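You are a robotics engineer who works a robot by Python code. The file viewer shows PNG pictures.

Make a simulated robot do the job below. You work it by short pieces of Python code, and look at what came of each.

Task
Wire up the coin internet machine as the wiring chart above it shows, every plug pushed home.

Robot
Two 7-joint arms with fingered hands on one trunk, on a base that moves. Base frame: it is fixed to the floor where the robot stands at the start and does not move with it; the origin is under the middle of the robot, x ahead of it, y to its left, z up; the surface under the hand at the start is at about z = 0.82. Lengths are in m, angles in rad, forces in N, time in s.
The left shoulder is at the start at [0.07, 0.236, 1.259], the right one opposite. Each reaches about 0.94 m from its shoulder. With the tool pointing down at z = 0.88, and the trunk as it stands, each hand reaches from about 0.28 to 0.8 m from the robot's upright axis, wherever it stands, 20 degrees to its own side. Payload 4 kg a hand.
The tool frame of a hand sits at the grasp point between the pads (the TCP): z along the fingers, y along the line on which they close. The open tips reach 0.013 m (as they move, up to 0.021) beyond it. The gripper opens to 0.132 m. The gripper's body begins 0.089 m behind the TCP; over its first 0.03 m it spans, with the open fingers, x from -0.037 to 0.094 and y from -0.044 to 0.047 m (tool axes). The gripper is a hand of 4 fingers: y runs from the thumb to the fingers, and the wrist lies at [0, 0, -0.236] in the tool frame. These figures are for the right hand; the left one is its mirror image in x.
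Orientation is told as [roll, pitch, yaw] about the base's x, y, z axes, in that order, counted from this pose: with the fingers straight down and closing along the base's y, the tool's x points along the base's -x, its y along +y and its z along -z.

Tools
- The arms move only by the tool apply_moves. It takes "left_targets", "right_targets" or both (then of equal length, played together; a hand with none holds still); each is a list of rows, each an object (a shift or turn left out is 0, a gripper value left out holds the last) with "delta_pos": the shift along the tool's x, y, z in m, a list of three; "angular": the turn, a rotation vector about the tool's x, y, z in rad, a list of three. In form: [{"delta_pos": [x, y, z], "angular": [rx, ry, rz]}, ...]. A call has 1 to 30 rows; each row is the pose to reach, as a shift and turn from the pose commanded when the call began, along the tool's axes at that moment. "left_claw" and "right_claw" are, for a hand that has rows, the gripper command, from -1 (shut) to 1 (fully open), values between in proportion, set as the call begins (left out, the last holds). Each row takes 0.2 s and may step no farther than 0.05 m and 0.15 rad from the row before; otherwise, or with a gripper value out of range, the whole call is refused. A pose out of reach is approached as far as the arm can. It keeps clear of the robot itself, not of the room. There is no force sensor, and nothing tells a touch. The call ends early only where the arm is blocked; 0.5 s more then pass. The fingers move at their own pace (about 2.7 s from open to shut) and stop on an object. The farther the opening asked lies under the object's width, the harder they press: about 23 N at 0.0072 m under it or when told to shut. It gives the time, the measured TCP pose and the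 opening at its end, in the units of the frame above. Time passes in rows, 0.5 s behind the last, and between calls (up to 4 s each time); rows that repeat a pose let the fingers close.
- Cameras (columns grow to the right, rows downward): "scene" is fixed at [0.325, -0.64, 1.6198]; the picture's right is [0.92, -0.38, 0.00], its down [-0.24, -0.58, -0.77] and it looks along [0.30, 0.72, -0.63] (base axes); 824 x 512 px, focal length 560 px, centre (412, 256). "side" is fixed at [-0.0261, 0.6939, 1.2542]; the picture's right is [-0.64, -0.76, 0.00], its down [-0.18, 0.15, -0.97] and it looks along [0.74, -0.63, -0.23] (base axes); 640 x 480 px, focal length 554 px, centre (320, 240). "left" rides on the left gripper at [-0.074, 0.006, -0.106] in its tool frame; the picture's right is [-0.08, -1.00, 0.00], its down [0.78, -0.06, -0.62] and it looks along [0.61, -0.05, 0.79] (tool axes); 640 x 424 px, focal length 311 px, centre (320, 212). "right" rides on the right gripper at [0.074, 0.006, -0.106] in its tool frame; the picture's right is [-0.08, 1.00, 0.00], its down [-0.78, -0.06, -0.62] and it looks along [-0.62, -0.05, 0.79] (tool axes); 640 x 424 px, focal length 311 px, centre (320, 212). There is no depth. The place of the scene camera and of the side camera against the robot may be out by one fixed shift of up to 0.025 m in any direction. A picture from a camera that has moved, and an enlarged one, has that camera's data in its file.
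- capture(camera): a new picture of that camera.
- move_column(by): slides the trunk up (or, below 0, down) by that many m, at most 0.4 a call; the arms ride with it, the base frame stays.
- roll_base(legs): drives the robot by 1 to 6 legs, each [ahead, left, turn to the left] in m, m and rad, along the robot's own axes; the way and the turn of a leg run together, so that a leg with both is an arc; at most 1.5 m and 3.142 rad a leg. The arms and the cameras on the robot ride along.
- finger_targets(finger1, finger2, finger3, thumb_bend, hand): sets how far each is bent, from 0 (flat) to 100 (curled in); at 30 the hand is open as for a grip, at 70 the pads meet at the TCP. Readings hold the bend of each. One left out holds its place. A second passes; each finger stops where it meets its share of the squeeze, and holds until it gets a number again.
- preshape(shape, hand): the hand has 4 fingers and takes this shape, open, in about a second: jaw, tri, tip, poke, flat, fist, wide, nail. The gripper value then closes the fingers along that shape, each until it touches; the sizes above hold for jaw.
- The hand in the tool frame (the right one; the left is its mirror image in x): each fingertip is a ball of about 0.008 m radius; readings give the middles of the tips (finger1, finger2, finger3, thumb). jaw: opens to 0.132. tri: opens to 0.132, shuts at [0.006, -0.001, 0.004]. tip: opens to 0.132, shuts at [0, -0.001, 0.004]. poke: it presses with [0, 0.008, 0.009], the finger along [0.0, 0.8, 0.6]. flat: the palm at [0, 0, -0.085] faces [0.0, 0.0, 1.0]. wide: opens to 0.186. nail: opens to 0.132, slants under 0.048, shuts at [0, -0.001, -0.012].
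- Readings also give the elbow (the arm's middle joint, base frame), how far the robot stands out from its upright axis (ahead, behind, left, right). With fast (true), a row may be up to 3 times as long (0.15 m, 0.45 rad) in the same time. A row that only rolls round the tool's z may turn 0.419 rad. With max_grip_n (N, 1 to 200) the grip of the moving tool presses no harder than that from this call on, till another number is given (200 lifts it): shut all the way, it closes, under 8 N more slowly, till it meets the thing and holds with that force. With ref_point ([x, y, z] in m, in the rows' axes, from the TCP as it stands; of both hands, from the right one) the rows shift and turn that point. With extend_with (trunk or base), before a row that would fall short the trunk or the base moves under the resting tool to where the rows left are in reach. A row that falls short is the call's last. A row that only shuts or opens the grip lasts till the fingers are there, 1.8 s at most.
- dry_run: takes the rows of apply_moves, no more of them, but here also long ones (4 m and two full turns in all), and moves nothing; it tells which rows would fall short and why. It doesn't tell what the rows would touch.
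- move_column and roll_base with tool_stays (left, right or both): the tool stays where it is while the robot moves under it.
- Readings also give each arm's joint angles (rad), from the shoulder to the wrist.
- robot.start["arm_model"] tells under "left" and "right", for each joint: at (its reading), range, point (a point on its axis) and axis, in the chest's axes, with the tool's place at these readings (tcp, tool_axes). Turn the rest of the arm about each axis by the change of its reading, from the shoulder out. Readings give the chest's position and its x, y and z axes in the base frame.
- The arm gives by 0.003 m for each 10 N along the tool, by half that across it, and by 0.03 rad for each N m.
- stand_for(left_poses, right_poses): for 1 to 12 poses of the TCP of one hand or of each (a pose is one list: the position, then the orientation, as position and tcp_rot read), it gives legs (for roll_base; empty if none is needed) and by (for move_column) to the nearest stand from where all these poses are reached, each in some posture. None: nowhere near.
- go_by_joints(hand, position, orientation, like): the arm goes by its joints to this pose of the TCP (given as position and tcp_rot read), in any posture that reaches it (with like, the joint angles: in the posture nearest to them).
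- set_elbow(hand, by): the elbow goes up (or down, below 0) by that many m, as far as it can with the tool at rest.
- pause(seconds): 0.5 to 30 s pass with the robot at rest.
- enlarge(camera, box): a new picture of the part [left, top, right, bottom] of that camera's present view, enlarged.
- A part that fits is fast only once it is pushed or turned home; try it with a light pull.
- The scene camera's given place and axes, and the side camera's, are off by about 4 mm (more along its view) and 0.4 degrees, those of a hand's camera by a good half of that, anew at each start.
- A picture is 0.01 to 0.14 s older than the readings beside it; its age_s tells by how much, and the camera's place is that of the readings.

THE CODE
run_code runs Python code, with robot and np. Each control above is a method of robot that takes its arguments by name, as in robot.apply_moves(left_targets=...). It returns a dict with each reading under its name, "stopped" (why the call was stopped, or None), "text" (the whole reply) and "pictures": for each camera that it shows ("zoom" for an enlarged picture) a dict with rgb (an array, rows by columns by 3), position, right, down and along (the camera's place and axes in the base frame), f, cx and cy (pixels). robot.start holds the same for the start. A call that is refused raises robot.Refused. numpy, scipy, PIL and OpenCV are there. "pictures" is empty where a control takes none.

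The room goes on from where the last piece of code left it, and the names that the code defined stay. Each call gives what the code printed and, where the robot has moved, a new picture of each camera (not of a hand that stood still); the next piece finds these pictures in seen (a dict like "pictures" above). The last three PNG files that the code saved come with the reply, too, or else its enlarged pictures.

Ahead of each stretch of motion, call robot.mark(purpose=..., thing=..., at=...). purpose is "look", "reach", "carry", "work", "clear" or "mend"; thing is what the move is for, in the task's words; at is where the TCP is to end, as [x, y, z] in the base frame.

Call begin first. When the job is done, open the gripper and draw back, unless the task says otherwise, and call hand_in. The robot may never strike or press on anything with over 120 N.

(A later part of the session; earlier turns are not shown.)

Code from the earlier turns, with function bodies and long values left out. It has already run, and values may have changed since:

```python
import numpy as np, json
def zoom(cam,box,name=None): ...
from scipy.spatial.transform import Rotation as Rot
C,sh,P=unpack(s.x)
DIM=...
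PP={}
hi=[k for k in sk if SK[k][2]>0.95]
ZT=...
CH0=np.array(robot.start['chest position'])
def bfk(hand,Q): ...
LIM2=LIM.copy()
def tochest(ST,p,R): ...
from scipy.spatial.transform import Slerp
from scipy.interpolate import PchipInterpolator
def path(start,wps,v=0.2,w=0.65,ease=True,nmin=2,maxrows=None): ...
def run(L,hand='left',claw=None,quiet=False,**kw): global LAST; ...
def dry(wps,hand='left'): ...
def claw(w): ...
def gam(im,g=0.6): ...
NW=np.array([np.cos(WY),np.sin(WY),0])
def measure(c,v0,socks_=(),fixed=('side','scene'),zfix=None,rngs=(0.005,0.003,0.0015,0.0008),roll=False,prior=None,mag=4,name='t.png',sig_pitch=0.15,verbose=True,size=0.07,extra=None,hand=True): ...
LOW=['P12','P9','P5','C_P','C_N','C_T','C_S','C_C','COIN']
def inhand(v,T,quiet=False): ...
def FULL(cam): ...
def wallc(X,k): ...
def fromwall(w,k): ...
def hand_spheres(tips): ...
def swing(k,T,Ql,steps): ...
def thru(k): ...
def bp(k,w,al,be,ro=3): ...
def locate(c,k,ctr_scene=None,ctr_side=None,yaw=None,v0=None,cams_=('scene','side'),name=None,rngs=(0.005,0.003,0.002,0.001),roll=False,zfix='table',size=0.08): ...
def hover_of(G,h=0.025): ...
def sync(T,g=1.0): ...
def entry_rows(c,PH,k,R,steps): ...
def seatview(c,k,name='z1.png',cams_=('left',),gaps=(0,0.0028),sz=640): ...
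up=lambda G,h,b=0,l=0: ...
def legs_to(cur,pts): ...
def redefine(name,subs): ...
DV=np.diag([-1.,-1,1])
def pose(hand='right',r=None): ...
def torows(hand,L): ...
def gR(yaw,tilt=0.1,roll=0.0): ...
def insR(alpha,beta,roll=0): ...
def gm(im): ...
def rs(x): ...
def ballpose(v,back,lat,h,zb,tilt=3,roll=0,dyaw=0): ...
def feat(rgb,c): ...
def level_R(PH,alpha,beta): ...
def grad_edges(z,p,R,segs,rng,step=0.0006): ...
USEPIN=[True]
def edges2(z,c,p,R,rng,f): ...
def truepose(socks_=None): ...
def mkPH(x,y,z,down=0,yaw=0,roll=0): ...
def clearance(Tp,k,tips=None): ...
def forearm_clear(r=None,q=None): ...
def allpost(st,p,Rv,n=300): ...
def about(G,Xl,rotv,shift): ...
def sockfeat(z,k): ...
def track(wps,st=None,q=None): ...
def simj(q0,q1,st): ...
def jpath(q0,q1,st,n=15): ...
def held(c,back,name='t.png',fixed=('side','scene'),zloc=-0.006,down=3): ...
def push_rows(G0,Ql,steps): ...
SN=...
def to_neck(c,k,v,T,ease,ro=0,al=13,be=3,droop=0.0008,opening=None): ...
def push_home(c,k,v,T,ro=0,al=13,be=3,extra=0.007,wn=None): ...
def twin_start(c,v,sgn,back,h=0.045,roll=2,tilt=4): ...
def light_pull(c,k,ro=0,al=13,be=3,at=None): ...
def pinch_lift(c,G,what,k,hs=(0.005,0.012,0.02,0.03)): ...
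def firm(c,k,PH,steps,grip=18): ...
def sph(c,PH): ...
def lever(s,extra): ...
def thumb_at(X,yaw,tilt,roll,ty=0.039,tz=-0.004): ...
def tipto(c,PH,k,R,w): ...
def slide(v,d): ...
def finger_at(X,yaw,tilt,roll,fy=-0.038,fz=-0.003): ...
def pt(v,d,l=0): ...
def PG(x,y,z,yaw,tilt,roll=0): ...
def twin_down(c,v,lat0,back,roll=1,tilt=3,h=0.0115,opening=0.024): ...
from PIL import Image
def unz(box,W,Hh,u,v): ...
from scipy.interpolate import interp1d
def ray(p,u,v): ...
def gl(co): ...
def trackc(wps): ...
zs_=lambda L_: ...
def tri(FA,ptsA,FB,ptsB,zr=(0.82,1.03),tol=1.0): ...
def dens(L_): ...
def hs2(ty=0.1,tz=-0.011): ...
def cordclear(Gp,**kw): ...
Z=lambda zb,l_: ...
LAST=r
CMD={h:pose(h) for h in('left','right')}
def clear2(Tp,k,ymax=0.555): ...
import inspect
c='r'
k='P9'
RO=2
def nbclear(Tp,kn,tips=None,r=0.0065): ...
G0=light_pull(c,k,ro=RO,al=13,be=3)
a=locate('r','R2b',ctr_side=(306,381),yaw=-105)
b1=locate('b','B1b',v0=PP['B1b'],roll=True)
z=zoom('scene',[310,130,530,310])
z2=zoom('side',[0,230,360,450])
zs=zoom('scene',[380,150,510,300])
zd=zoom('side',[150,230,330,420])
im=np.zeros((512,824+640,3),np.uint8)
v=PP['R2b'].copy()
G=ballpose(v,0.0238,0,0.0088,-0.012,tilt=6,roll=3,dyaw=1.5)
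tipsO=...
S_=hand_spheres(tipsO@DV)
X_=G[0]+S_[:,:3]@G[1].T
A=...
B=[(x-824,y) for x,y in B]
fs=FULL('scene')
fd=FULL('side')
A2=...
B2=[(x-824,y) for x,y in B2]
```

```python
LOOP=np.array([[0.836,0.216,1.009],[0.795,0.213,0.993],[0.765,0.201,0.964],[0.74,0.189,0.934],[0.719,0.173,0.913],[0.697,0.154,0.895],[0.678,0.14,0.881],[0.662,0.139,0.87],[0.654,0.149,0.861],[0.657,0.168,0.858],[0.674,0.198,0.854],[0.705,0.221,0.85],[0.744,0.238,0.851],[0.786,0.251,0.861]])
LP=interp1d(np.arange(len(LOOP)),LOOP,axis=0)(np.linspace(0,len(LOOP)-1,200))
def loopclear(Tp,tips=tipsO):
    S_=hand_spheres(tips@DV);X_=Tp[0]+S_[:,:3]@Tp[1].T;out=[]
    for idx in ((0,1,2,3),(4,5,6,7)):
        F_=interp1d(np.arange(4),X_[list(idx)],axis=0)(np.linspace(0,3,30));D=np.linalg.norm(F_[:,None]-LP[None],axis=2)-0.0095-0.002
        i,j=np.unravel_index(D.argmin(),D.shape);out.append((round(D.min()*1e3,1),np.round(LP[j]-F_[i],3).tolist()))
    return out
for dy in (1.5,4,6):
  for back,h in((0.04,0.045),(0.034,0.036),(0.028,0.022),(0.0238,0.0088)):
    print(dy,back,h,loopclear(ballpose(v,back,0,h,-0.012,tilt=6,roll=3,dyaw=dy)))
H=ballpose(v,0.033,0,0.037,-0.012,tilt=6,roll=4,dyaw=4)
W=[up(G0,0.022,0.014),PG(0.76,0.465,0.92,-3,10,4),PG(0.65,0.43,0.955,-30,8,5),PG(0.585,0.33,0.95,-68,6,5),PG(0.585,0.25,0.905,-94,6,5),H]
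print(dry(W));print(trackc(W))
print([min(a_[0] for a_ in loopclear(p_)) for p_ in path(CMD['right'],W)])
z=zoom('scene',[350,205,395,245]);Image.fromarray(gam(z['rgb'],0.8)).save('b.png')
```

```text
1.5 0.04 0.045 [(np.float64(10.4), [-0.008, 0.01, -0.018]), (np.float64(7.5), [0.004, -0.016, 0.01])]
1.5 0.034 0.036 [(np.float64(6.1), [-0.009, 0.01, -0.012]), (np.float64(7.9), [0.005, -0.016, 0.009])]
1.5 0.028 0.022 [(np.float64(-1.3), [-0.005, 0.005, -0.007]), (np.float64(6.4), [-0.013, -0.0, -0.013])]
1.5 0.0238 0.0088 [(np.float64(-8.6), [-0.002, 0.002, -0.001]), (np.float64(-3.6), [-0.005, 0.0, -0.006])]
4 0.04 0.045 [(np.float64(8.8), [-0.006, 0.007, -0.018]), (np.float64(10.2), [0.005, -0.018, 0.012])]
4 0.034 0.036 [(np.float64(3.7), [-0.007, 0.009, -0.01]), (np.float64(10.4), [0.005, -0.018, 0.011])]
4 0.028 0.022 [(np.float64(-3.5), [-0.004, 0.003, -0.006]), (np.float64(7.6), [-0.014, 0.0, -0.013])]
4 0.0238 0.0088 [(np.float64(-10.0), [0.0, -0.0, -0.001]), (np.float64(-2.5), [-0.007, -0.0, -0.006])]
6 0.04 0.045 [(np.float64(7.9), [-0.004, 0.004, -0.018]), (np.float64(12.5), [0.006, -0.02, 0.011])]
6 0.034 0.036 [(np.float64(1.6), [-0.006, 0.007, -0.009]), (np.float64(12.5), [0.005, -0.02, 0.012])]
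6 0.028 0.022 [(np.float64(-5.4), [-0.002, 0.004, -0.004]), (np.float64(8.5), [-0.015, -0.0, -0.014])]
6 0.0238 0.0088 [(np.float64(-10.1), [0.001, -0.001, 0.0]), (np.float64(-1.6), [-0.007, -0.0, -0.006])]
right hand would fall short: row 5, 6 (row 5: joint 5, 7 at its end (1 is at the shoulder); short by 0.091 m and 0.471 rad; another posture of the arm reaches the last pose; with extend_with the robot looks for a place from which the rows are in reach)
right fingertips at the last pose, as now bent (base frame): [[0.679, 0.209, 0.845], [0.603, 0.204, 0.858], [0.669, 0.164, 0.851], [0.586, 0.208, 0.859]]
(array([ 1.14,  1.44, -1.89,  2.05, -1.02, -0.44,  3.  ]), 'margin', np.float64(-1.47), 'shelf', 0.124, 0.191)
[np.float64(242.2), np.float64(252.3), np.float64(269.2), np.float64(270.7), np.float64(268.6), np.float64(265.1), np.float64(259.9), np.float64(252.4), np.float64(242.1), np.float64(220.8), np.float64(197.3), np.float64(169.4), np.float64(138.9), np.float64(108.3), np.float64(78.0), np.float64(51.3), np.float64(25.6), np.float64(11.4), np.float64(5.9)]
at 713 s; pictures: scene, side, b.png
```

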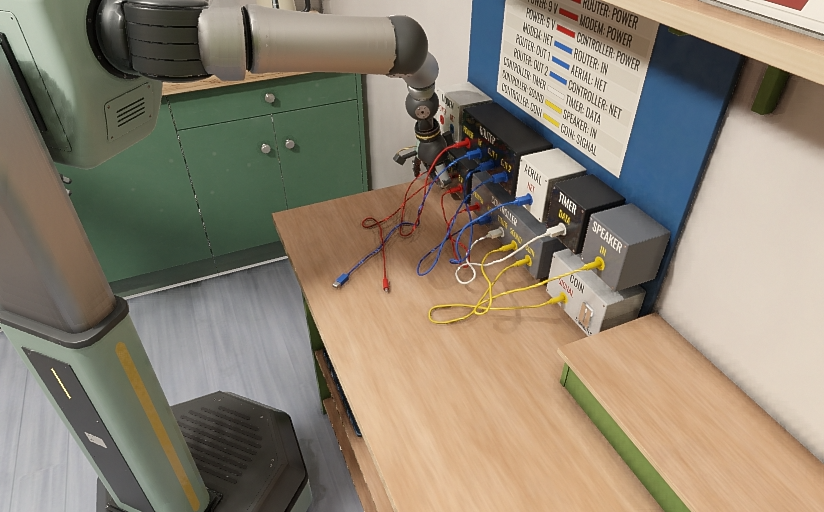

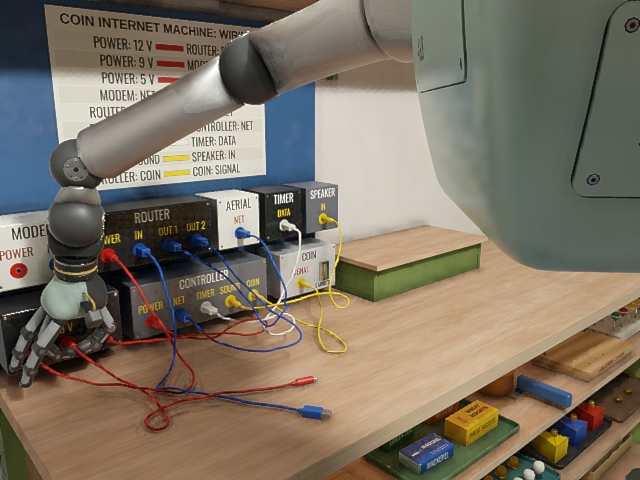

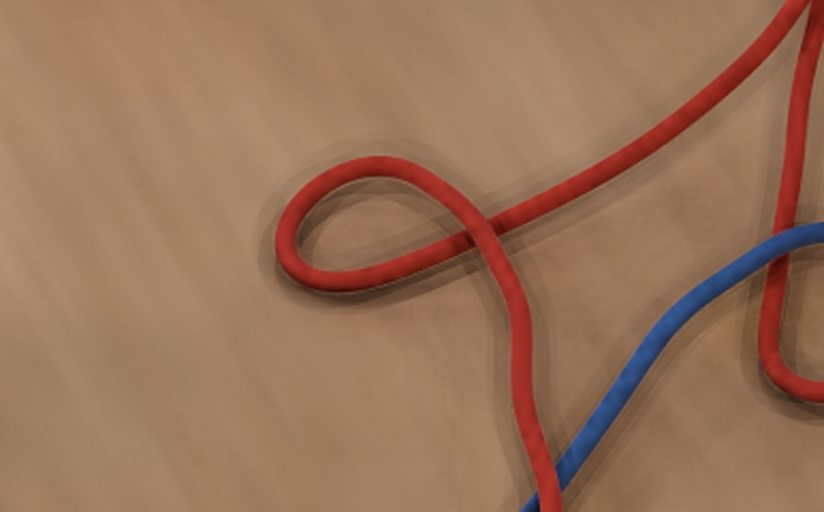

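```python
def tst(W):
    t=dry(W);return t.split('\n')[0][:230]
W0=[up(G0,0.022,0.014),PG(0.76,0.465,0.92,-3,10,4),PG(0.65,0.43,0.945,-20,8,5)]
for yw in (-70,-80,-90,-100):
    print(yw,tst(W0+[PG(0.585,0.33,0.93,yw*0.5,6,5),PG(0.585,0.25,0.89,yw*0.85,6,4),PG(0.594,0.2,0.845,yw,6,3)]))
for yw in (216,230,245,256):
    print(yw,tst([up(G0,0.022,0.014),PG(0.76,0.465,0.92,15,10,4),PG(0.65,0.43,0.945,70,6,3),PG(0.58,0.35,0.94,130,4,0),PG(0.56,0.28,0.92,190,4,0),PG(0.594,0.2,0.845,yw,6,3)]))
print(LAST['right_joint angles'],LAST['chest position'],LAST['robot x, y, heading'],LAST['right_elbow'] if 'right_elbow' in LAST else list(LAST.keys()))
print([ (j['range']) for j in robot.start['arm_model']['right']['joints']] if 'joints' in robot.start['arm_model']['right'] else robot.start['arm_model']['right'])
```

```text
-70 every row is in reach
-80 every row is in reach
-90 every row is in reach
-100 right hand would fall short: row 5 (row 5: joint 7 at its end (1 is at the shoulder); short by 0.006 m and 0.052 rad; another posture of the arm reaches the last pose; with extend_with the robot looks for a place from which the ro
216 every row is in reach
230 every row is in reach
245 every row is in reach
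256 right hand would fall short: row 6 (row 6: joint 3, 7 at its end (1 is at the shoulder); short by 0.007 m and 0.052 rad; another posture of the arm reaches the last pose; with extend_with the robot looks for a place from which the
[1.37, 0.815, -1.909, 1.154, -0.942, -0.126, 1.108] [0.0861, 0.3232, 1.3639] [0.0843, 0.3177, 0.797] [0.6442, 0.2276, 1.3015]
{'at': [-0.53774, 2.55534, 1.07076, 1.93051, -1.43518, 0.81629, 1.18089], 'range': [[-1.15192, 2.96706], [-0.40143, 2.56563], [-2.56563, 2.56563], [0.03491, 2.51327], [-1.46608, 1.46608], [-2.00713, 2.00713], [-3.00197, 3.00197]], 'point': [[0.066, -0.1626, 0.0004], [0.066, -0.2358, 0.0004], [0.1102, -0.2935, 0.0751], [0.2341, -0.4051, 0.2548], [0.3851, -0.167, 0.2527], [0.4383, -0.1887, 0.1992], [0.4386, -0.1887, 0.1442]], 'axis': [[0.0, -1.0, -0.0002], [-0.8605, -0.0001, 0.5094], [0.4244, -0.5534, 0.7167], [-0.62, 0.3993, 0.6754], [0.6295, -0.2606, 0.732], [0.3801, 0.9249, 0.0024], [0.0054, 0.0004, -1.0]], 'slides': [False, False, False, False, False, False, False], 'tcp': [0.4396, -0.1886, -0.0371], 'tool_axes': [[-1.0, 0.0, -0.0054], [0.0, 1.0, 0.0004], [0.0054, 0.0004, -1.0]]}
at 713 s; pictures: scene, side
```

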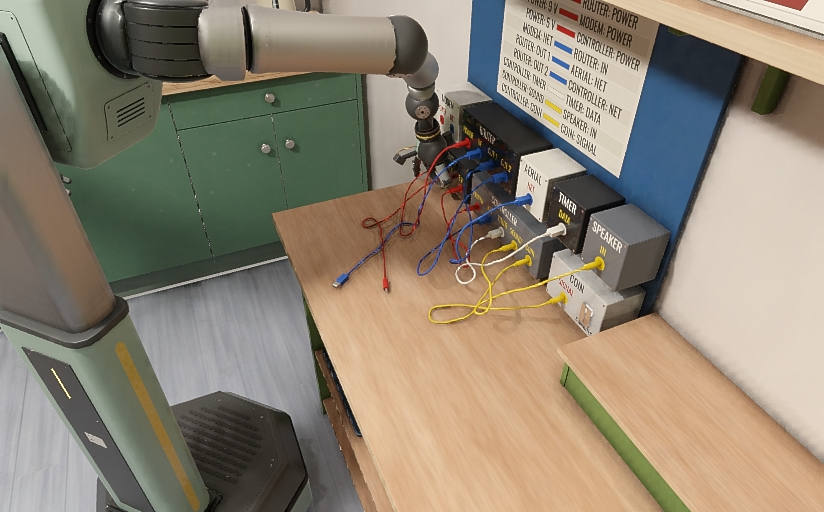

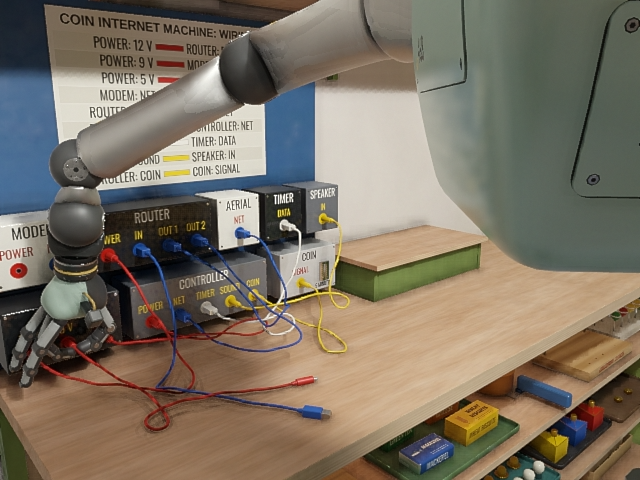

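```python
G1=up(G0,0.02,0.011)
for dy in (3,5):
  H=ballpose(v,0.032,0,0.038,-0.012,tilt=6,roll=3,dyaw=dy);G=ballpose(v,0.0238,0,0.0088,-0.012,tilt=6,roll=3,dyaw=dy)
  for mid in ([PG(0.585,0.33,0.93,-45,6,5),PG(0.585,0.24,0.895,-76,6,4),PG(0.592,0.208,0.866,-94,6,3)],[PG(0.585,0.31,0.925,-48,6,4),PG(0.588,0.22,0.895,-80,6,3)]):
    W=[PG(0.76,0.465,0.92,-3,10,4),PG(0.65,0.42,0.94,-20,8,5)]+mid+[H]
    L=[G1]+path(G1,W)+path(H,[G],v=0.045,nmin=4)
    print(dy,len(L),dry(L[:30])[:300].split('\n')[0]);print([float(min(a_[0] for a_ in loopclear(p_))) for p_ in L[-12:]])
```

```text
3 26 right hand would fall short: row 18 (row 18: joint 7 at its end (1 is at the shoulder); short by 0.006 m and 0.052 rad; another posture of the arm reaches the last pose; with extend_with the robot looks for a place from which the rows are in reach)
[64.0, 45.3, 25.7, 13.3, 7.4, 6.8, 5.4, 2.4, -1.6, -5.5, -8.6, -9.6]
3 26 right hand would fall short: row 18 (row 18: joint 7 at its end (1 is at the shoulder); short by 0.004 m and 0.035 rad; another posture of the arm reaches the last pose; with extend_with the robot looks for a place from which the rows are in reach)
[54.6, 35.4, 19.9, 9.8, 7.0, 6.8, 5.4, 2.4, -1.6, -5.5, -8.6, -9.6]
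5 25 right hand would fall short: row 18 (row 18: joint 7 at its end (1 is at the shoulder); short by 0.014 m and 0.087 rad; another posture of the arm reaches the last pose; with extend_with the robot looks for a place from which the rows are in reach)
[74.0, 53.0, 32.9, 16.4, 7.8, 4.7, 3.4, 0.4, -3.5, -7.3, -9.6, -10.7]
5 25 right hand would fall short: row 18 (row 18: joint 7 at its end (1 is at the shoulder); short by 0.013 m and 0.07 rad; another posture of the arm reaches the last pose; with extend_with the robot looks for a place from which the rows are in reach)
[66.0, 42.9, 25.1, 12.6, 7.8, 4.7, 3.4, 0.4, -3.5, -7.3, -9.6, -10.7]
at 713 s; pictures: scene, side
```

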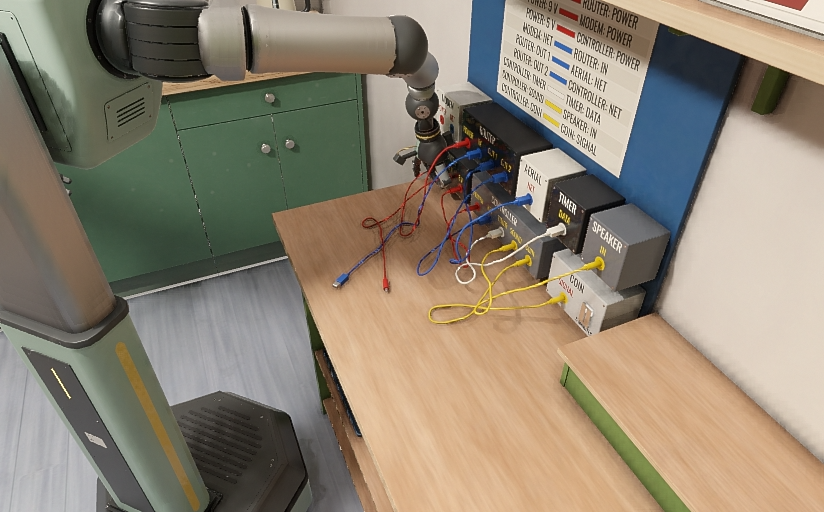

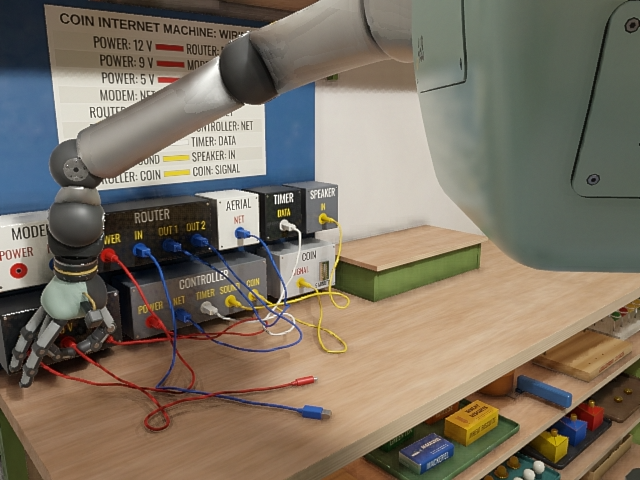

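```python
def seg_rows(start,W,sp):
    """one smooth path; sp: per-segment time (s)"""
    pts=[start]+list(W);Pp=np.array([a for a,b in pts]);Rs=Rot.from_matrix(np.array([b for a,b in pts]))
    s=np.r_[0,np.cumsum(sp)];n=int(np.ceil(s[-1]/0.2));u=np.linspace(0,s[-1],n+1)[1:]
    f=PchipInterpolator(s,Pp);sl=Slerp(s,Rs);return list(zip(f(u),sl(np.clip(u,0,s[-1])).as_matrix()))
for dy in (3,5):
  H=ballpose(v,0.032,0,0.038,-0.012,tilt=6,roll=3,dyaw=dy);G=ballpose(v,0.0238,0,0.0088,-0.012,tilt=6,roll=3,dyaw=dy)
  for tt in (0.8,1.2,1.6):
    W=[PG(0.76,0.465,0.92,-3,10,4),PG(0.65,0.42,0.94,-22,8,5),PG(0.585,0.31,0.925,-52,6,4),PG(0.588,0.22,0.895,-82,6,3),H]
    L=[G1]+seg_rows(G1,W,[0.7,0.65,0.85,0.9,tt])+path(H,[G],v=0.045,nmin=4)
    print(dy,tt,len(L),dry(L[:30])[:200].split('\n')[0])
```

```text
3 0.8 27 right hand would fall short: row 20 (row 20: joint 7 at its end (1 is at the shoulder); short by 0.011 m and 0.07 rad; another posture of the arm reaches the last pose; with extend_with the robot look
3 1.2 29 right hand would fall short: row 21 (row 21: joint 7 at its end (1 is at the shoulder); short by 0.005 m and 0.035 rad; another posture of the arm reaches the last pose; with extend_with the robot loo
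3 1.6 31 right hand would fall short: row 23 (row 23: joint 7 at its end (1 is at the shoulder); short by 0.005 m and 0.035 rad; another posture of the arm reaches the last pose; with extend_with the robot loo
5 0.8 27 right hand would fall short: row 20 (row 20: joint 7 at its end (1 is at the shoulder); short by 0.005 m and 0.035 rad; another posture of the arm reaches the last pose; with extend_with the robot loo
5 1.2 29 right hand would fall short: row 22 (row 22: joint 7 at its end (1 is at the shoulder); short by 0.008 m and 0.052 rad; another posture of the arm reaches the last pose; with extend_with the robot loo
5 1.6 31 every row is in reach
at 713 s; pictures: scene, side
```

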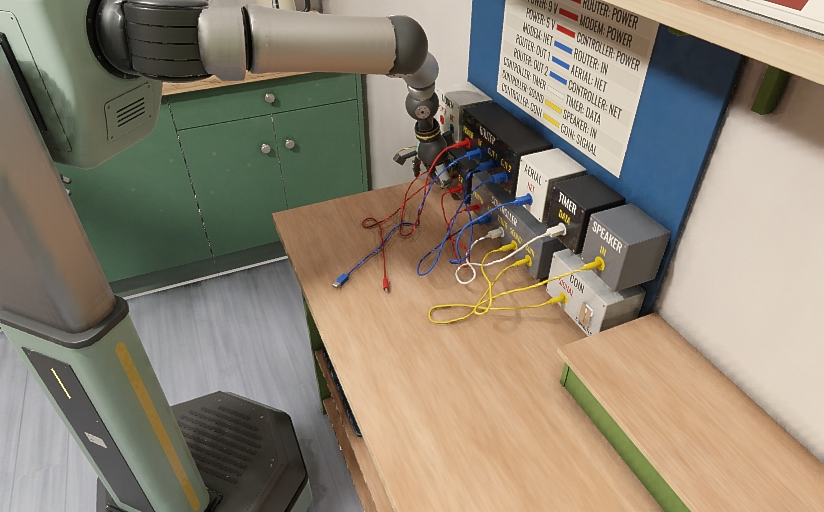

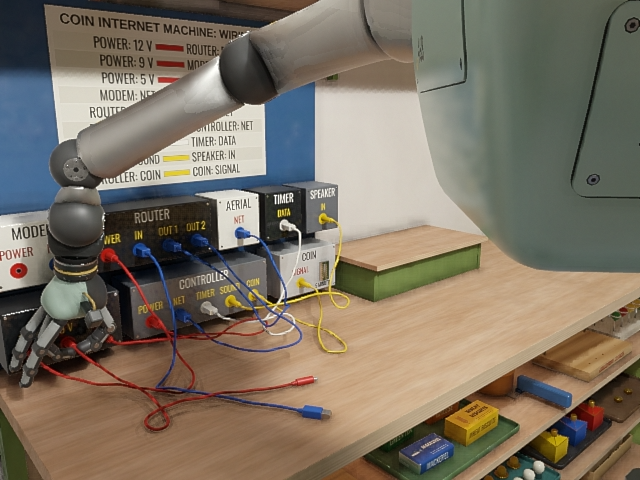

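```python
H=ballpose(v,0.032,0,0.038,-0.012,tilt=6,roll=3,dyaw=4);G=ballpose(v,0.0238,0,0.0088,-0.012,tilt=6,roll=3,dyaw=4)
def manifold(Tp,dz=0,dh=0,q0=(1.3,1.7,-2.1,2.0,-0.8,-0.3,2.9),n=14,step=0.12):
    st=np.array([[*LAST['robot x, y, heading'],LAST['chest position'][2]-CH0[2]+dz]]);st[0,2]+=dh
    p_,R_=tochest(st,Tp[0],Tp[1]@DV);out=[]
    def solve(Q):
        for i in range(30):
            pp,RR,J,_=bfk('right',Q);e=np.c_[p_-pp,0.3*Rot.from_matrix(R_@RR.transpose(0,2,1)).as_rotvec()]
            dq=(np.linalg.pinv(J)@e[:,:,None])[:,:,0];Q=Q+dq*min(1,0.3/max(abs(dq).max(),1e-9))
        return Q
    Q0=solve(np.array([q0]))
    for sg in (-1,1):
        Q=Q0.copy();prev=None;res=[]
        for i in range(n):
            pp,RR,J,ptj=bfk('right',Q);nv=np.linalg.svd(J[0])[2][-1]
            nv=nv*np.sign(nv[0])*sg if prev is None else nv*np.sign(nv@prev)
            prev=nv;Rb=Rot.from_euler('z',st[0,2]).as_matrix();el=np.r_[st[0,:2],CH0[2]+st[0,3]]+Rb@ptj[0][3]
            res.append((np.round(Q[0],2),np.round(el,3),round(float(np.minimum(Q-LIM2[:,0],LIM2[:,1]-Q).min()),2)));Q=solve(Q+nv*step)
        out=res[::-1]+out if sg<0 else out+res[1:]
    return out
for dz in (0,0.06):
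    print('dz',dz)
    for o in manifold(G,dz,n=6,step=0.2): print(o)
```

```text
dz 0
(array([ 0.62,  1.42, -1.4 ,  1.98, -0.99, -0.46,  3.03]), array([0.578, 0.001, 1.3  ]), -0.03)
(array([ 0.75,  1.42, -1.55,  1.98, -0.97, -0.45,  3.04]), array([0.581, 0.004, 1.305]), -0.04)
(array([ 0.89,  1.42, -1.7 ,  1.98, -0.95, -0.45,  3.05]), array([0.585, 0.008, 1.309]), -0.05)
(array([ 1.02,  1.42, -1.84,  1.98, -0.93, -0.44,  3.06]), array([0.588, 0.011, 1.313]), -0.06)
(array([ 1.15,  1.41, -1.99,  1.99, -0.91, -0.43,  3.07]), array([0.591, 0.016, 1.318]), -0.07)
(array([ 1.28,  1.39, -2.14,  1.99, -0.88, -0.42,  3.08]), array([0.595, 0.021, 1.323]), -0.08)
(array([ 1.41,  1.38, -2.29,  1.99, -0.85, -0.41,  3.1 ]), array([0.6  , 0.027, 1.329]), -0.1)
(array([ 1.53,  1.35, -2.44,  1.99, -0.82, -0.4 ,  3.12]), array([0.605, 0.035, 1.336]), -0.11)
(array([ 1.64,  1.31, -2.59,  2.  , -0.77, -0.38,  3.14]), array([0.611, 0.045, 1.345]), -0.14)
(array([ 1.74,  1.25, -2.74,  2.  , -0.71, -0.36,  3.17]), array([0.619, 0.061, 1.356]), -0.17)
(array([ 1.81,  1.18, -2.87,  2.01, -0.63, -0.34,  3.21]), array([0.627, 0.082, 1.369]), -0.31)
dz 0.06
(array([ 0.59,  1.31, -1.48,  1.81, -0.84, -0.47,  2.94]), array([0.581, 0.021, 1.326]), 0.06)
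(array([ 0.71,  1.31, -1.63,  1.82, -0.82, -0.46,  2.96]), array([0.587, 0.027, 1.332]), 0.04)
(array([ 0.83,  1.3 , -1.78,  1.82, -0.79, -0.44,  2.99]), array([0.593, 0.033, 1.338]), 0.02)
(array([ 0.96,  1.29, -1.94,  1.82, -0.76, -0.43,  3.01]), array([0.599, 0.041, 1.344]), -0.01)
(array([ 1.08,  1.27, -2.09,  1.83, -0.72, -0.41,  3.04]), array([0.605, 0.049, 1.35 ]), -0.03)
(array([ 1.19,  1.25, -2.24,  1.83, -0.68, -0.4 ,  3.07]), array([0.611, 0.059, 1.357]), -0.06)
(array([ 1.3 ,  1.21, -2.39,  1.83, -0.64, -0.38,  3.1 ]), array([0.618, 0.072, 1.365]), -0.1)
(array([ 1.4 ,  1.16, -2.54,  1.84, -0.58, -0.36,  3.14]), array([0.625, 0.088, 1.373]), -0.14)
(array([ 1.49,  1.1 , -2.68,  1.84, -0.52, -0.34,  3.19]), array([0.633, 0.108, 1.382]), -0.19)
(array([ 1.55,  1.02, -2.82,  1.85, -0.44, -0.31,  3.25]), array([0.64 , 0.133, 1.391]), -0.25)
(array([ 1.59,  0.93, -2.94,  1.85, -0.34, -0.29,  3.32]), array([0.645, 0.162, 1.399]), -0.38)
at 713 s; pictures: none, as the robot has not moved
```

```python
for ti,ro_ in((6,3),(3,3),(9,3),(6,6),(6,0)):
    G=ballpose(v,0.023,-0.0015,0.0088,-0.012,tilt=ti,roll=ro_,dyaw=10)
    print(ti,ro_,[(o[0][0],o[0][6]) for o in manifold(G,0,q0=(1.1,1.4,-1.9,2.0,-0.9,-0.4,2.9),n=2,step=0.3)])
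H=ballpose(v,0.027,-0.0015,0.038,-0.012,tilt=6,roll=4,dyaw=9);G=ballpose(v,0.023,-0.0015,0.0088,-0.012,tilt=6,roll=4,dyaw=10)
W=[PG(0.76,0.465,0.92,-3,10,4),PG(0.65,0.42,0.94,-22,8,5),PG(0.585,0.31,0.925,-52,6,4),PG(0.588,0.215,0.89,-82,6,4),H]
L=[G1]+path(G1,W)+path(H,[G],v=0.045,nmin=4)
print(len(L),dry(L[:30])[:200].split('\n')[0]);print([[float(a_[0]) for a_ in loopclear(p_)] for p_ in L[-10:]]);print(loopclear(G))
```

```text
6 3 [(np.float64(0.88), np.float64(2.95)), (np.float64(1.08), np.float64(2.96)), (np.float64(1.27), np.float64(2.98))]
3 3 [(np.float64(0.86), np.float64(2.89)), (np.float64(1.06), np.float64(2.9)), (np.float64(1.26), np.float64(2.91))]
9 3 [(np.float64(0.9), np.float64(3.0)), (np.float64(1.09), np.float64(3.02)), (np.float64(1.28), np.float64(3.04))]
6 6 [(np.float64(0.87), np.float64(2.97)), (np.float64(1.07), np.float64(2.98)), (np.float64(1.26), np.float64(3.0))]
6 0 [(np.float64(0.89), np.float64(2.92)), (np.float64(1.09), np.float64(2.94)), (np.float64(1.28), np.float64(2.96))]
25 every row is in reach
[[54.5, 30.9], [28.7, 15.2], [9.4, 10.5], [3.2, 9.8], [1.2, 10.9], [-2.4, 13.0], [-6.9, 9.6], [-10.5, 4.6], [-8.0, 0.8], [-6.4, -0.8]]
[(np.float64(-6.4), [0.002, -0.003, 0.004]), (np.float64(-0.8), [-0.007, 0.004, -0.007])]
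at 713 s; pictures: scene, side
```

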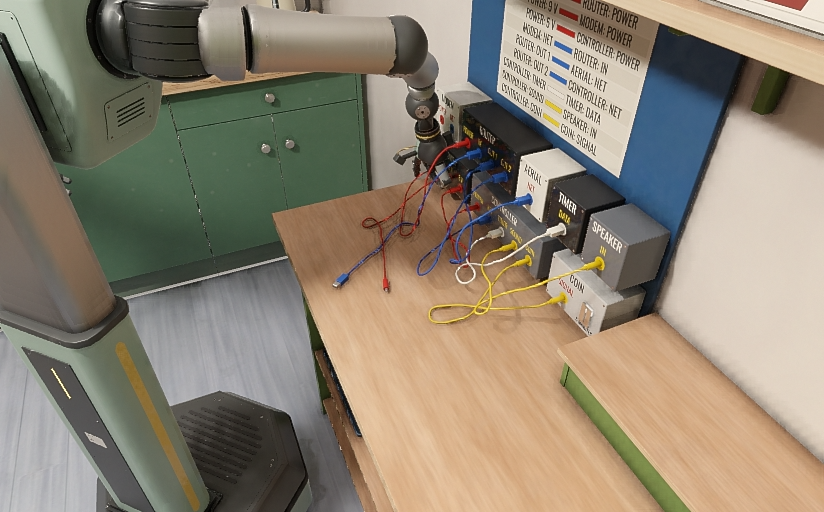

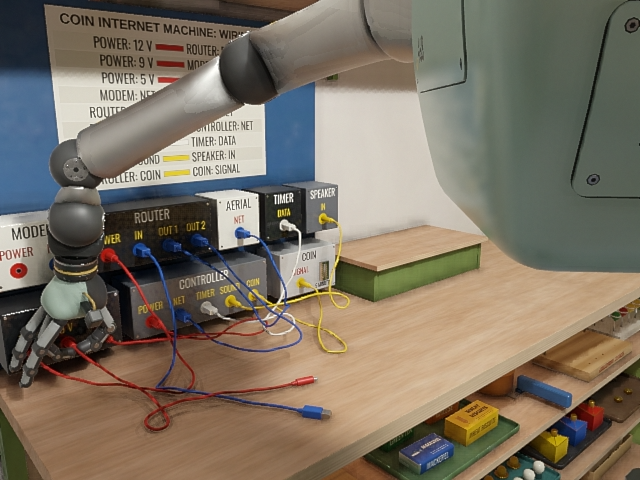

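```python
H=ballpose(v,0.029,-0.0008,0.038,-0.012,tilt=2,roll=3,dyaw=6);G=ballpose(v,0.0233,-0.0008,0.0088,-0.012,tilt=2,roll=3,dyaw=6)
W=[PG(0.76,0.465,0.92,-3,10,4),PG(0.65,0.42,0.94,-22,7,5),PG(0.585,0.31,0.925,-52,4,4),PG(0.588,0.215,0.89,-84,2,3),H]
L=[G1]+path(G1,W)+path(H,[G],v=0.045,nmin=4)
t_=dry(L[:30]);print(len(L),t_[:200].split('\n')[0]);print([[float(a_[0]) for a_ in loopclear(p_)] for p_ in L[-10:]]);print(loopclear(G))
assert t_.startswith('every row')
robot.mark(purpose='clear',thing='red plug in %s socket'%SN['P9'],at=G1[0].tolist())
run([G0]*2+[up(G0,0.008,0.003),G1],claw=claw(0.025),max_grip_n=200,quiet=True)
robot.mark(purpose='reach',thing='other plug of the 9 V red lead',at=H[0].tolist())
run(path(CMD['right'],W))
c='r';k='MOD_P'
v,T,vs=measure(c,v,LOW+hi,zfix=ZT+DIM[c][2]/2,mag=3)
```

```text
25 every row is in reach
[[50.3, 26.2], [26.3, 12.6], [9.7, 8.6], [5.4, 8.2], [3.9, 9.0], [1.0, 10.7], [-3.0, 7.4], [-6.9, 2.2], [-9.8, -1.7], [-10.1, -3.4]]
[(np.float64(-10.1), [-0.0, 0.001, 0.001]), (np.float64(-3.4), [-0.006, 0.001, -0.005])]
t 718.6 stopped None | pos [0.5973 0.1999 0.8469] err mm [0.6 0.5 0.8] rot err [-0.0011  0.0057  0.0021] | grip 0.0254 q [1.124, 1.536, -1.902, 2.084, -0.895, -0.419, 2.978] chest z 1.3638
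plug [0.5875 0.1721 0.8257] [-106.1   -0.3   -0. ] [('right', 108, 0.13), ('side', 55, 0.11), ('scene', 46, 0.06)] sockets []
tcp [0.5973 0.201  0.8484] vs cmd mm [0.6 1.6 2.3] [-0.0015  0.0049  0.0021]
at 719 s; pictures: scene, right, side, t.png
```

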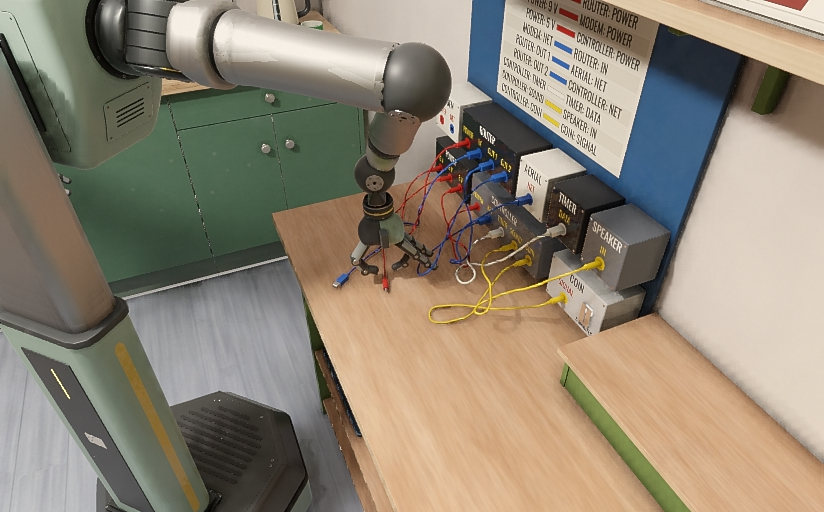

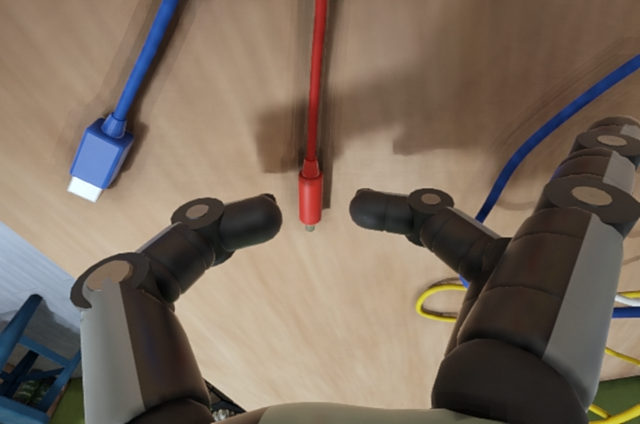

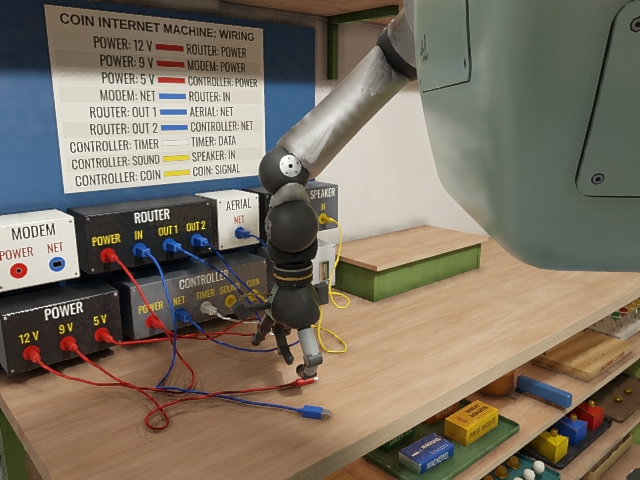

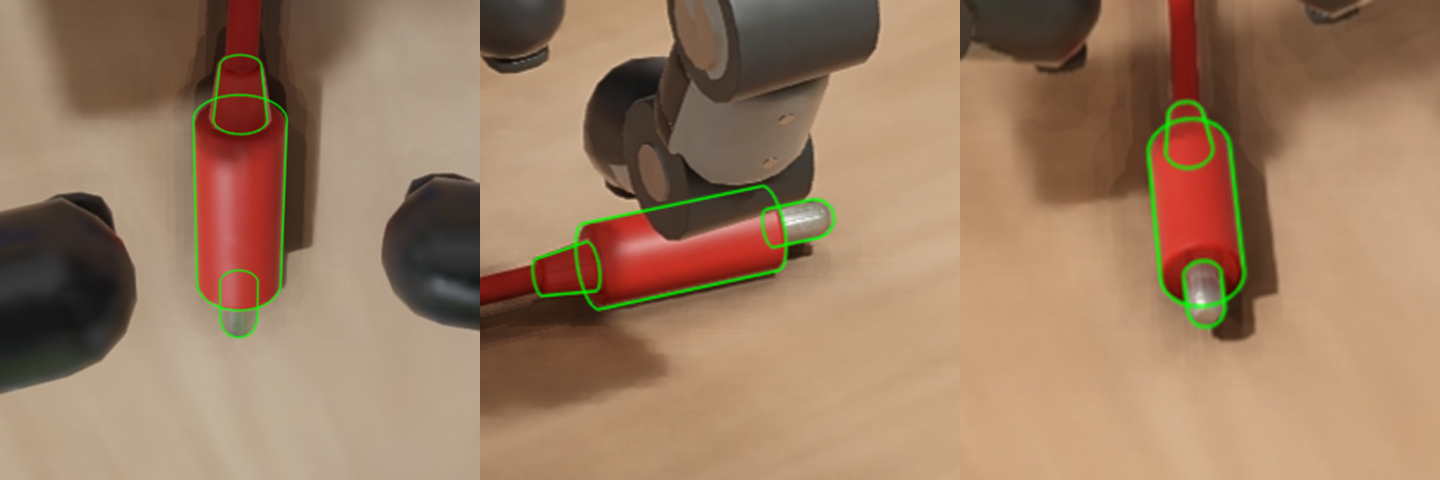

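```python
PP['R2b']=v.copy();sync(T,0.7)
G=ballpose(v,0.0234,-0.0008,0.0088,-0.012,tilt=2,roll=3,dyaw=6.5)
robot.mark(purpose='reach',thing='other plug of the 9 V red lead',at=G[0].tolist())
run(path(CMD['right'],[G],v=0.045,nmin=4))
v,T,vs=measure(c,v,LOW+hi,zfix=ZT+DIM[c][2]/2,mag=3)
inhand(v,T);print(LAST['right_fingertips'])
z=zoom('scene',[350,210,470,300]);Image.fromarray(gam(z['rgb'],0.7)).save('b.png')
```

```text
t 720.3 stopped None | pos [0.5934 0.1929 0.8175] err mm [-1.4 -1.2  0.6] rot err [ 0.0033 -0.0032 -0.0095] | grip 0.0259 q [1.056, 1.497, -1.939, 2.026, -0.775, -0.442, 2.929] chest z 1.3638
plug [0.5875 0.1722 0.8255] [-106.     0.3   -0. ] [('right', 127, 0.14), ('side', 44, 0.06), ('scene', 42, 0.1)] sockets []
tcp [0.5945 0.1946 0.8193] vs cmd mm [-0.3  0.4  2.3] [ 0.0023 -0.0034 -0.0087]
in hand: shoulder [23.4  2.6 -5.6] axis at pinch (y,z) mm [ 0.2 -6.3] nose-down 1.8 yaw(to fingers) 5.9
[[0.023, 0.1015, -0.0108], [0.0001, 0.021, -0.0095], [-0.0227, 0.1003, -0.0101], [0.0004, -0.0212, -0.0134]]
at 720 s; pictures: scene, right, side, t.png, b.png
```

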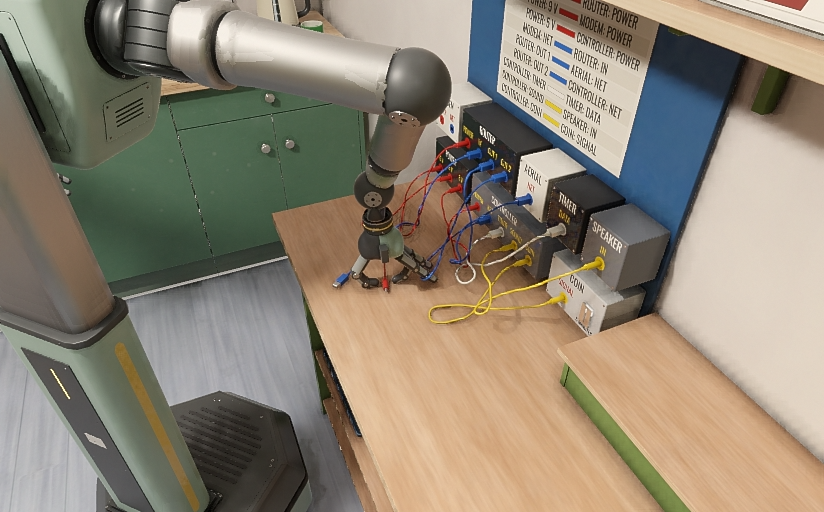

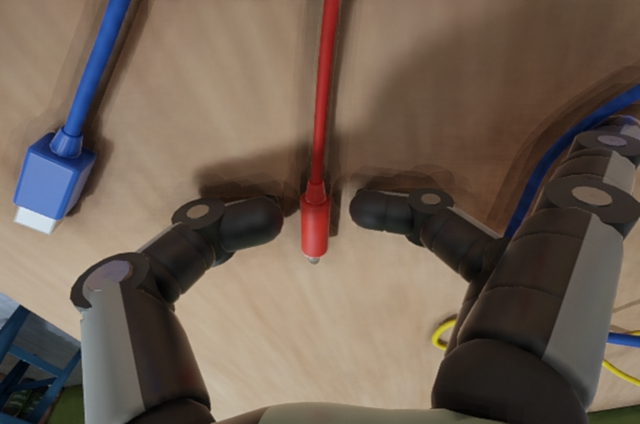

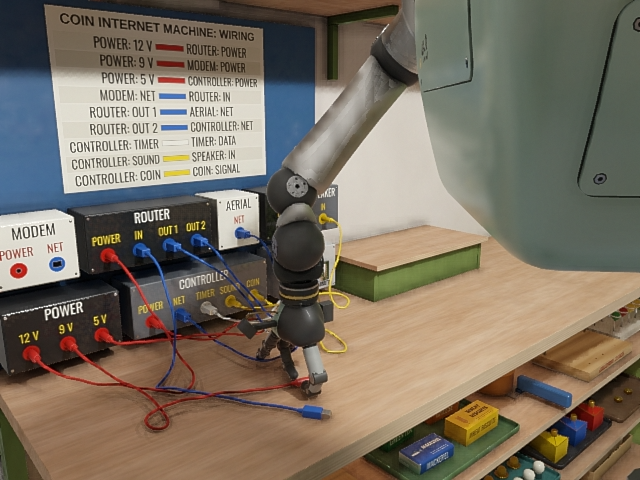

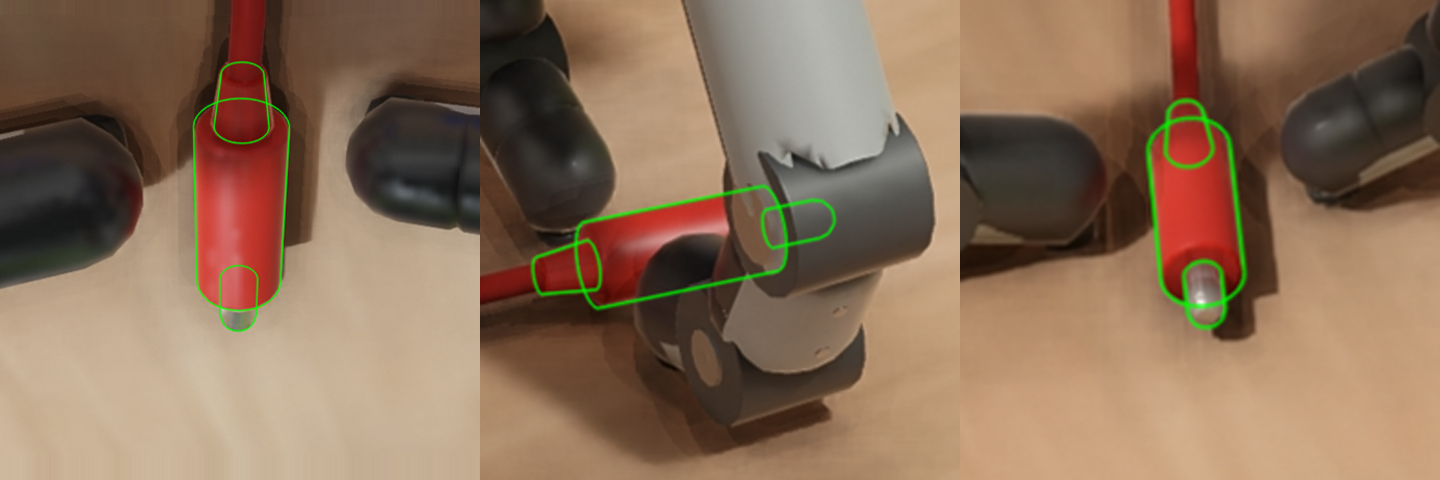

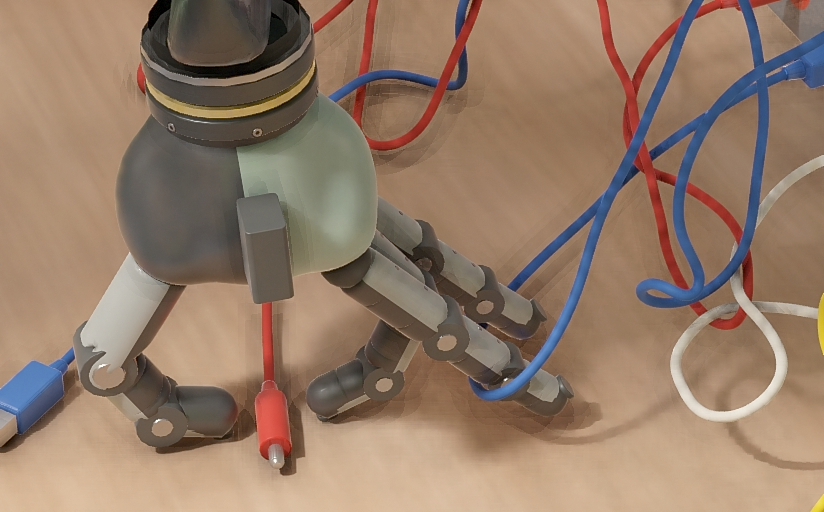

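```python
run([G]*3,claw=-1,max_grip_n=5,quiet=True)
robot.mark(purpose='carry',thing='red plug, to %s socket'%SN[k],at=(P[k]-NW*0.045).tolist())
run([(G[0]+np.array(d_),G[1]) for d_ in ([0,0,0.005],[-0.002,0,0.012],[-0.008,0.002,0.02],[-0.017,0.004,0.03],[-0.027,0.006,0.04],[-0.033,0.007,0.046])]);print(LAST['right_fingertips'],LAST['right_bend'])
v,T,PH=held(c,0.0234,down=2)
z=zoom('scene',[350,210,470,300]);Image.fromarray(gam(z['rgb'],0.7)).save('b.png')
```

```text
t 726.8 stopped None | pos [0.5582 0.2014 0.8632] err mm [-3.6  0.3  0.3] rot err [ 0.0002 -0.0037 -0.0054] | grip 0.0054 q [-0.737, 1.337, 0.117, 2.21, -1.168, -0.567, 2.985] chest z 1.3606
[[0.0234, 0.0936, -0.0041], [-0.0005, 0.0082, -0.0109], [-0.0231, 0.0882, -0.0012], [0.0, -0.0151, -0.0112]] [10.0, 74.0, 15.0, 56.0]
plug [0.5504 0.1802 0.8706] [-103.6   -0.3   -0. ] [('right', 99, 0.23), ('side', 31, 0.19), ('scene', 33, 0.18)] sockets []
tcp [0.559  0.2024 0.865 ] vs cmd mm [-2.7  1.2  2. ] [-0.001  -0.0028 -0.0054]
in hand: shoulder [23.5  4.3 -5. ] axis at pinch (y,z) mm [ 2.8 -5.7] nose-down 1.6 yaw(to fingers) 3.7
at 727 s; pictures: scene, right, side, t.png, b.png
```

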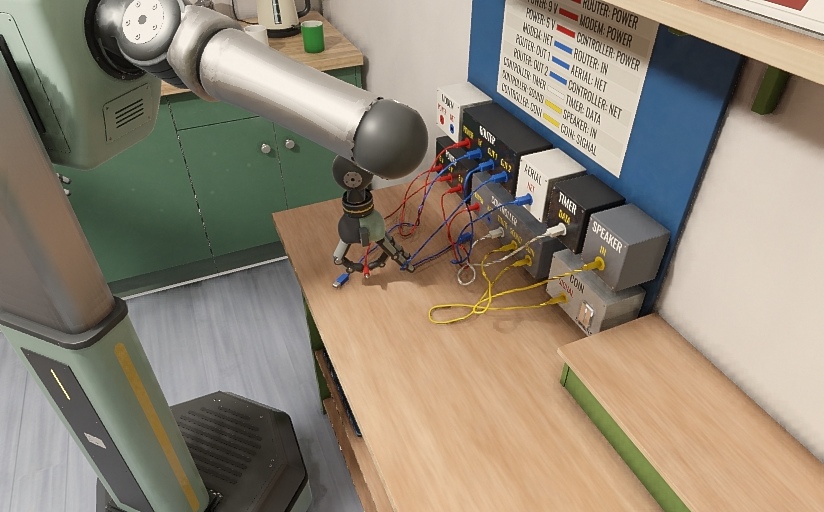

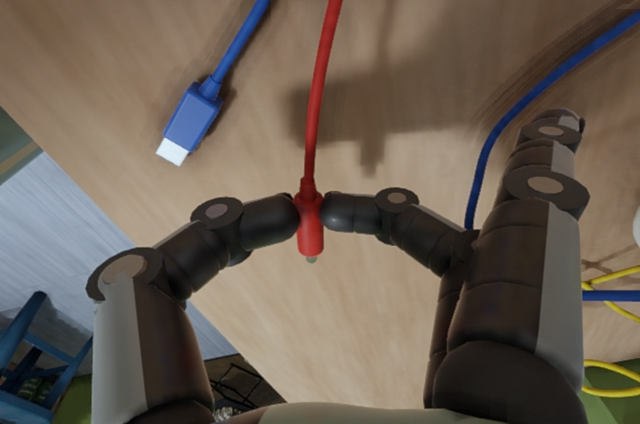

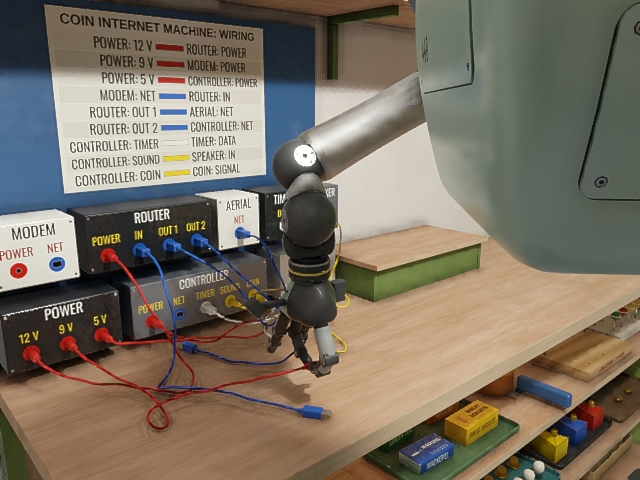

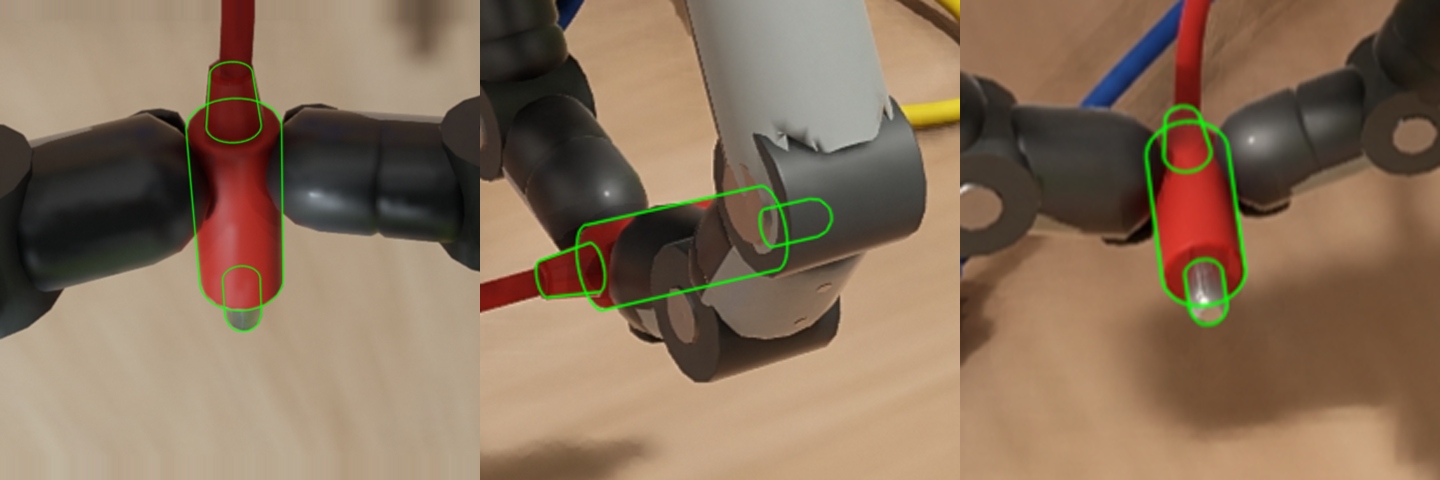

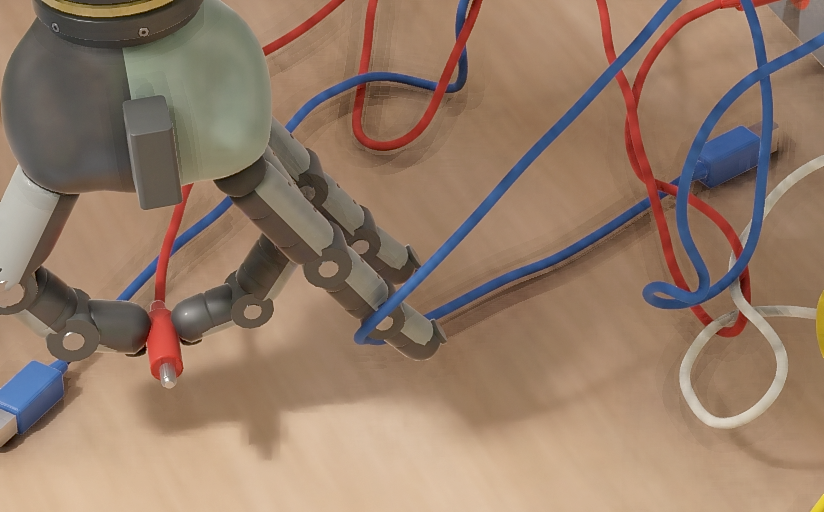

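```python
def two(bs,bd,name,g=0.75):
    zs=zoom('scene',bs);zd=zoom('side',bd)
    im=np.zeros((512,824+640,3),np.uint8);im[:,:824]=gam(zs['rgb'],g);im[:480,824:]=gam(zd['rgb'],g);Image.fromarray(im).save(name);return zs,zd
two([380,150,540,300],[150,225,340,400],'a.png')
two([380,235,440,285],[240,290,330,380],'b.png')
seatview('b','RT_O2','c.png',cams_=('scene','side'),sz=450)
print(LAST['right_elbow'] if 'right_elbow' in LAST else [ (k_,LAST[k_]) for k_ in LAST if 'elbow' in k_])
```

```text
scene RT_O2 (array([ 0. , -0.1,  0.1]), 25, 0.1)
side RT_O2 (array([0. , 0.2, 0.2]), 49, 0.13)
[0.5265, -0.0519, 1.2816]
at 727 s; pictures: a.png, b.png, c.png
```

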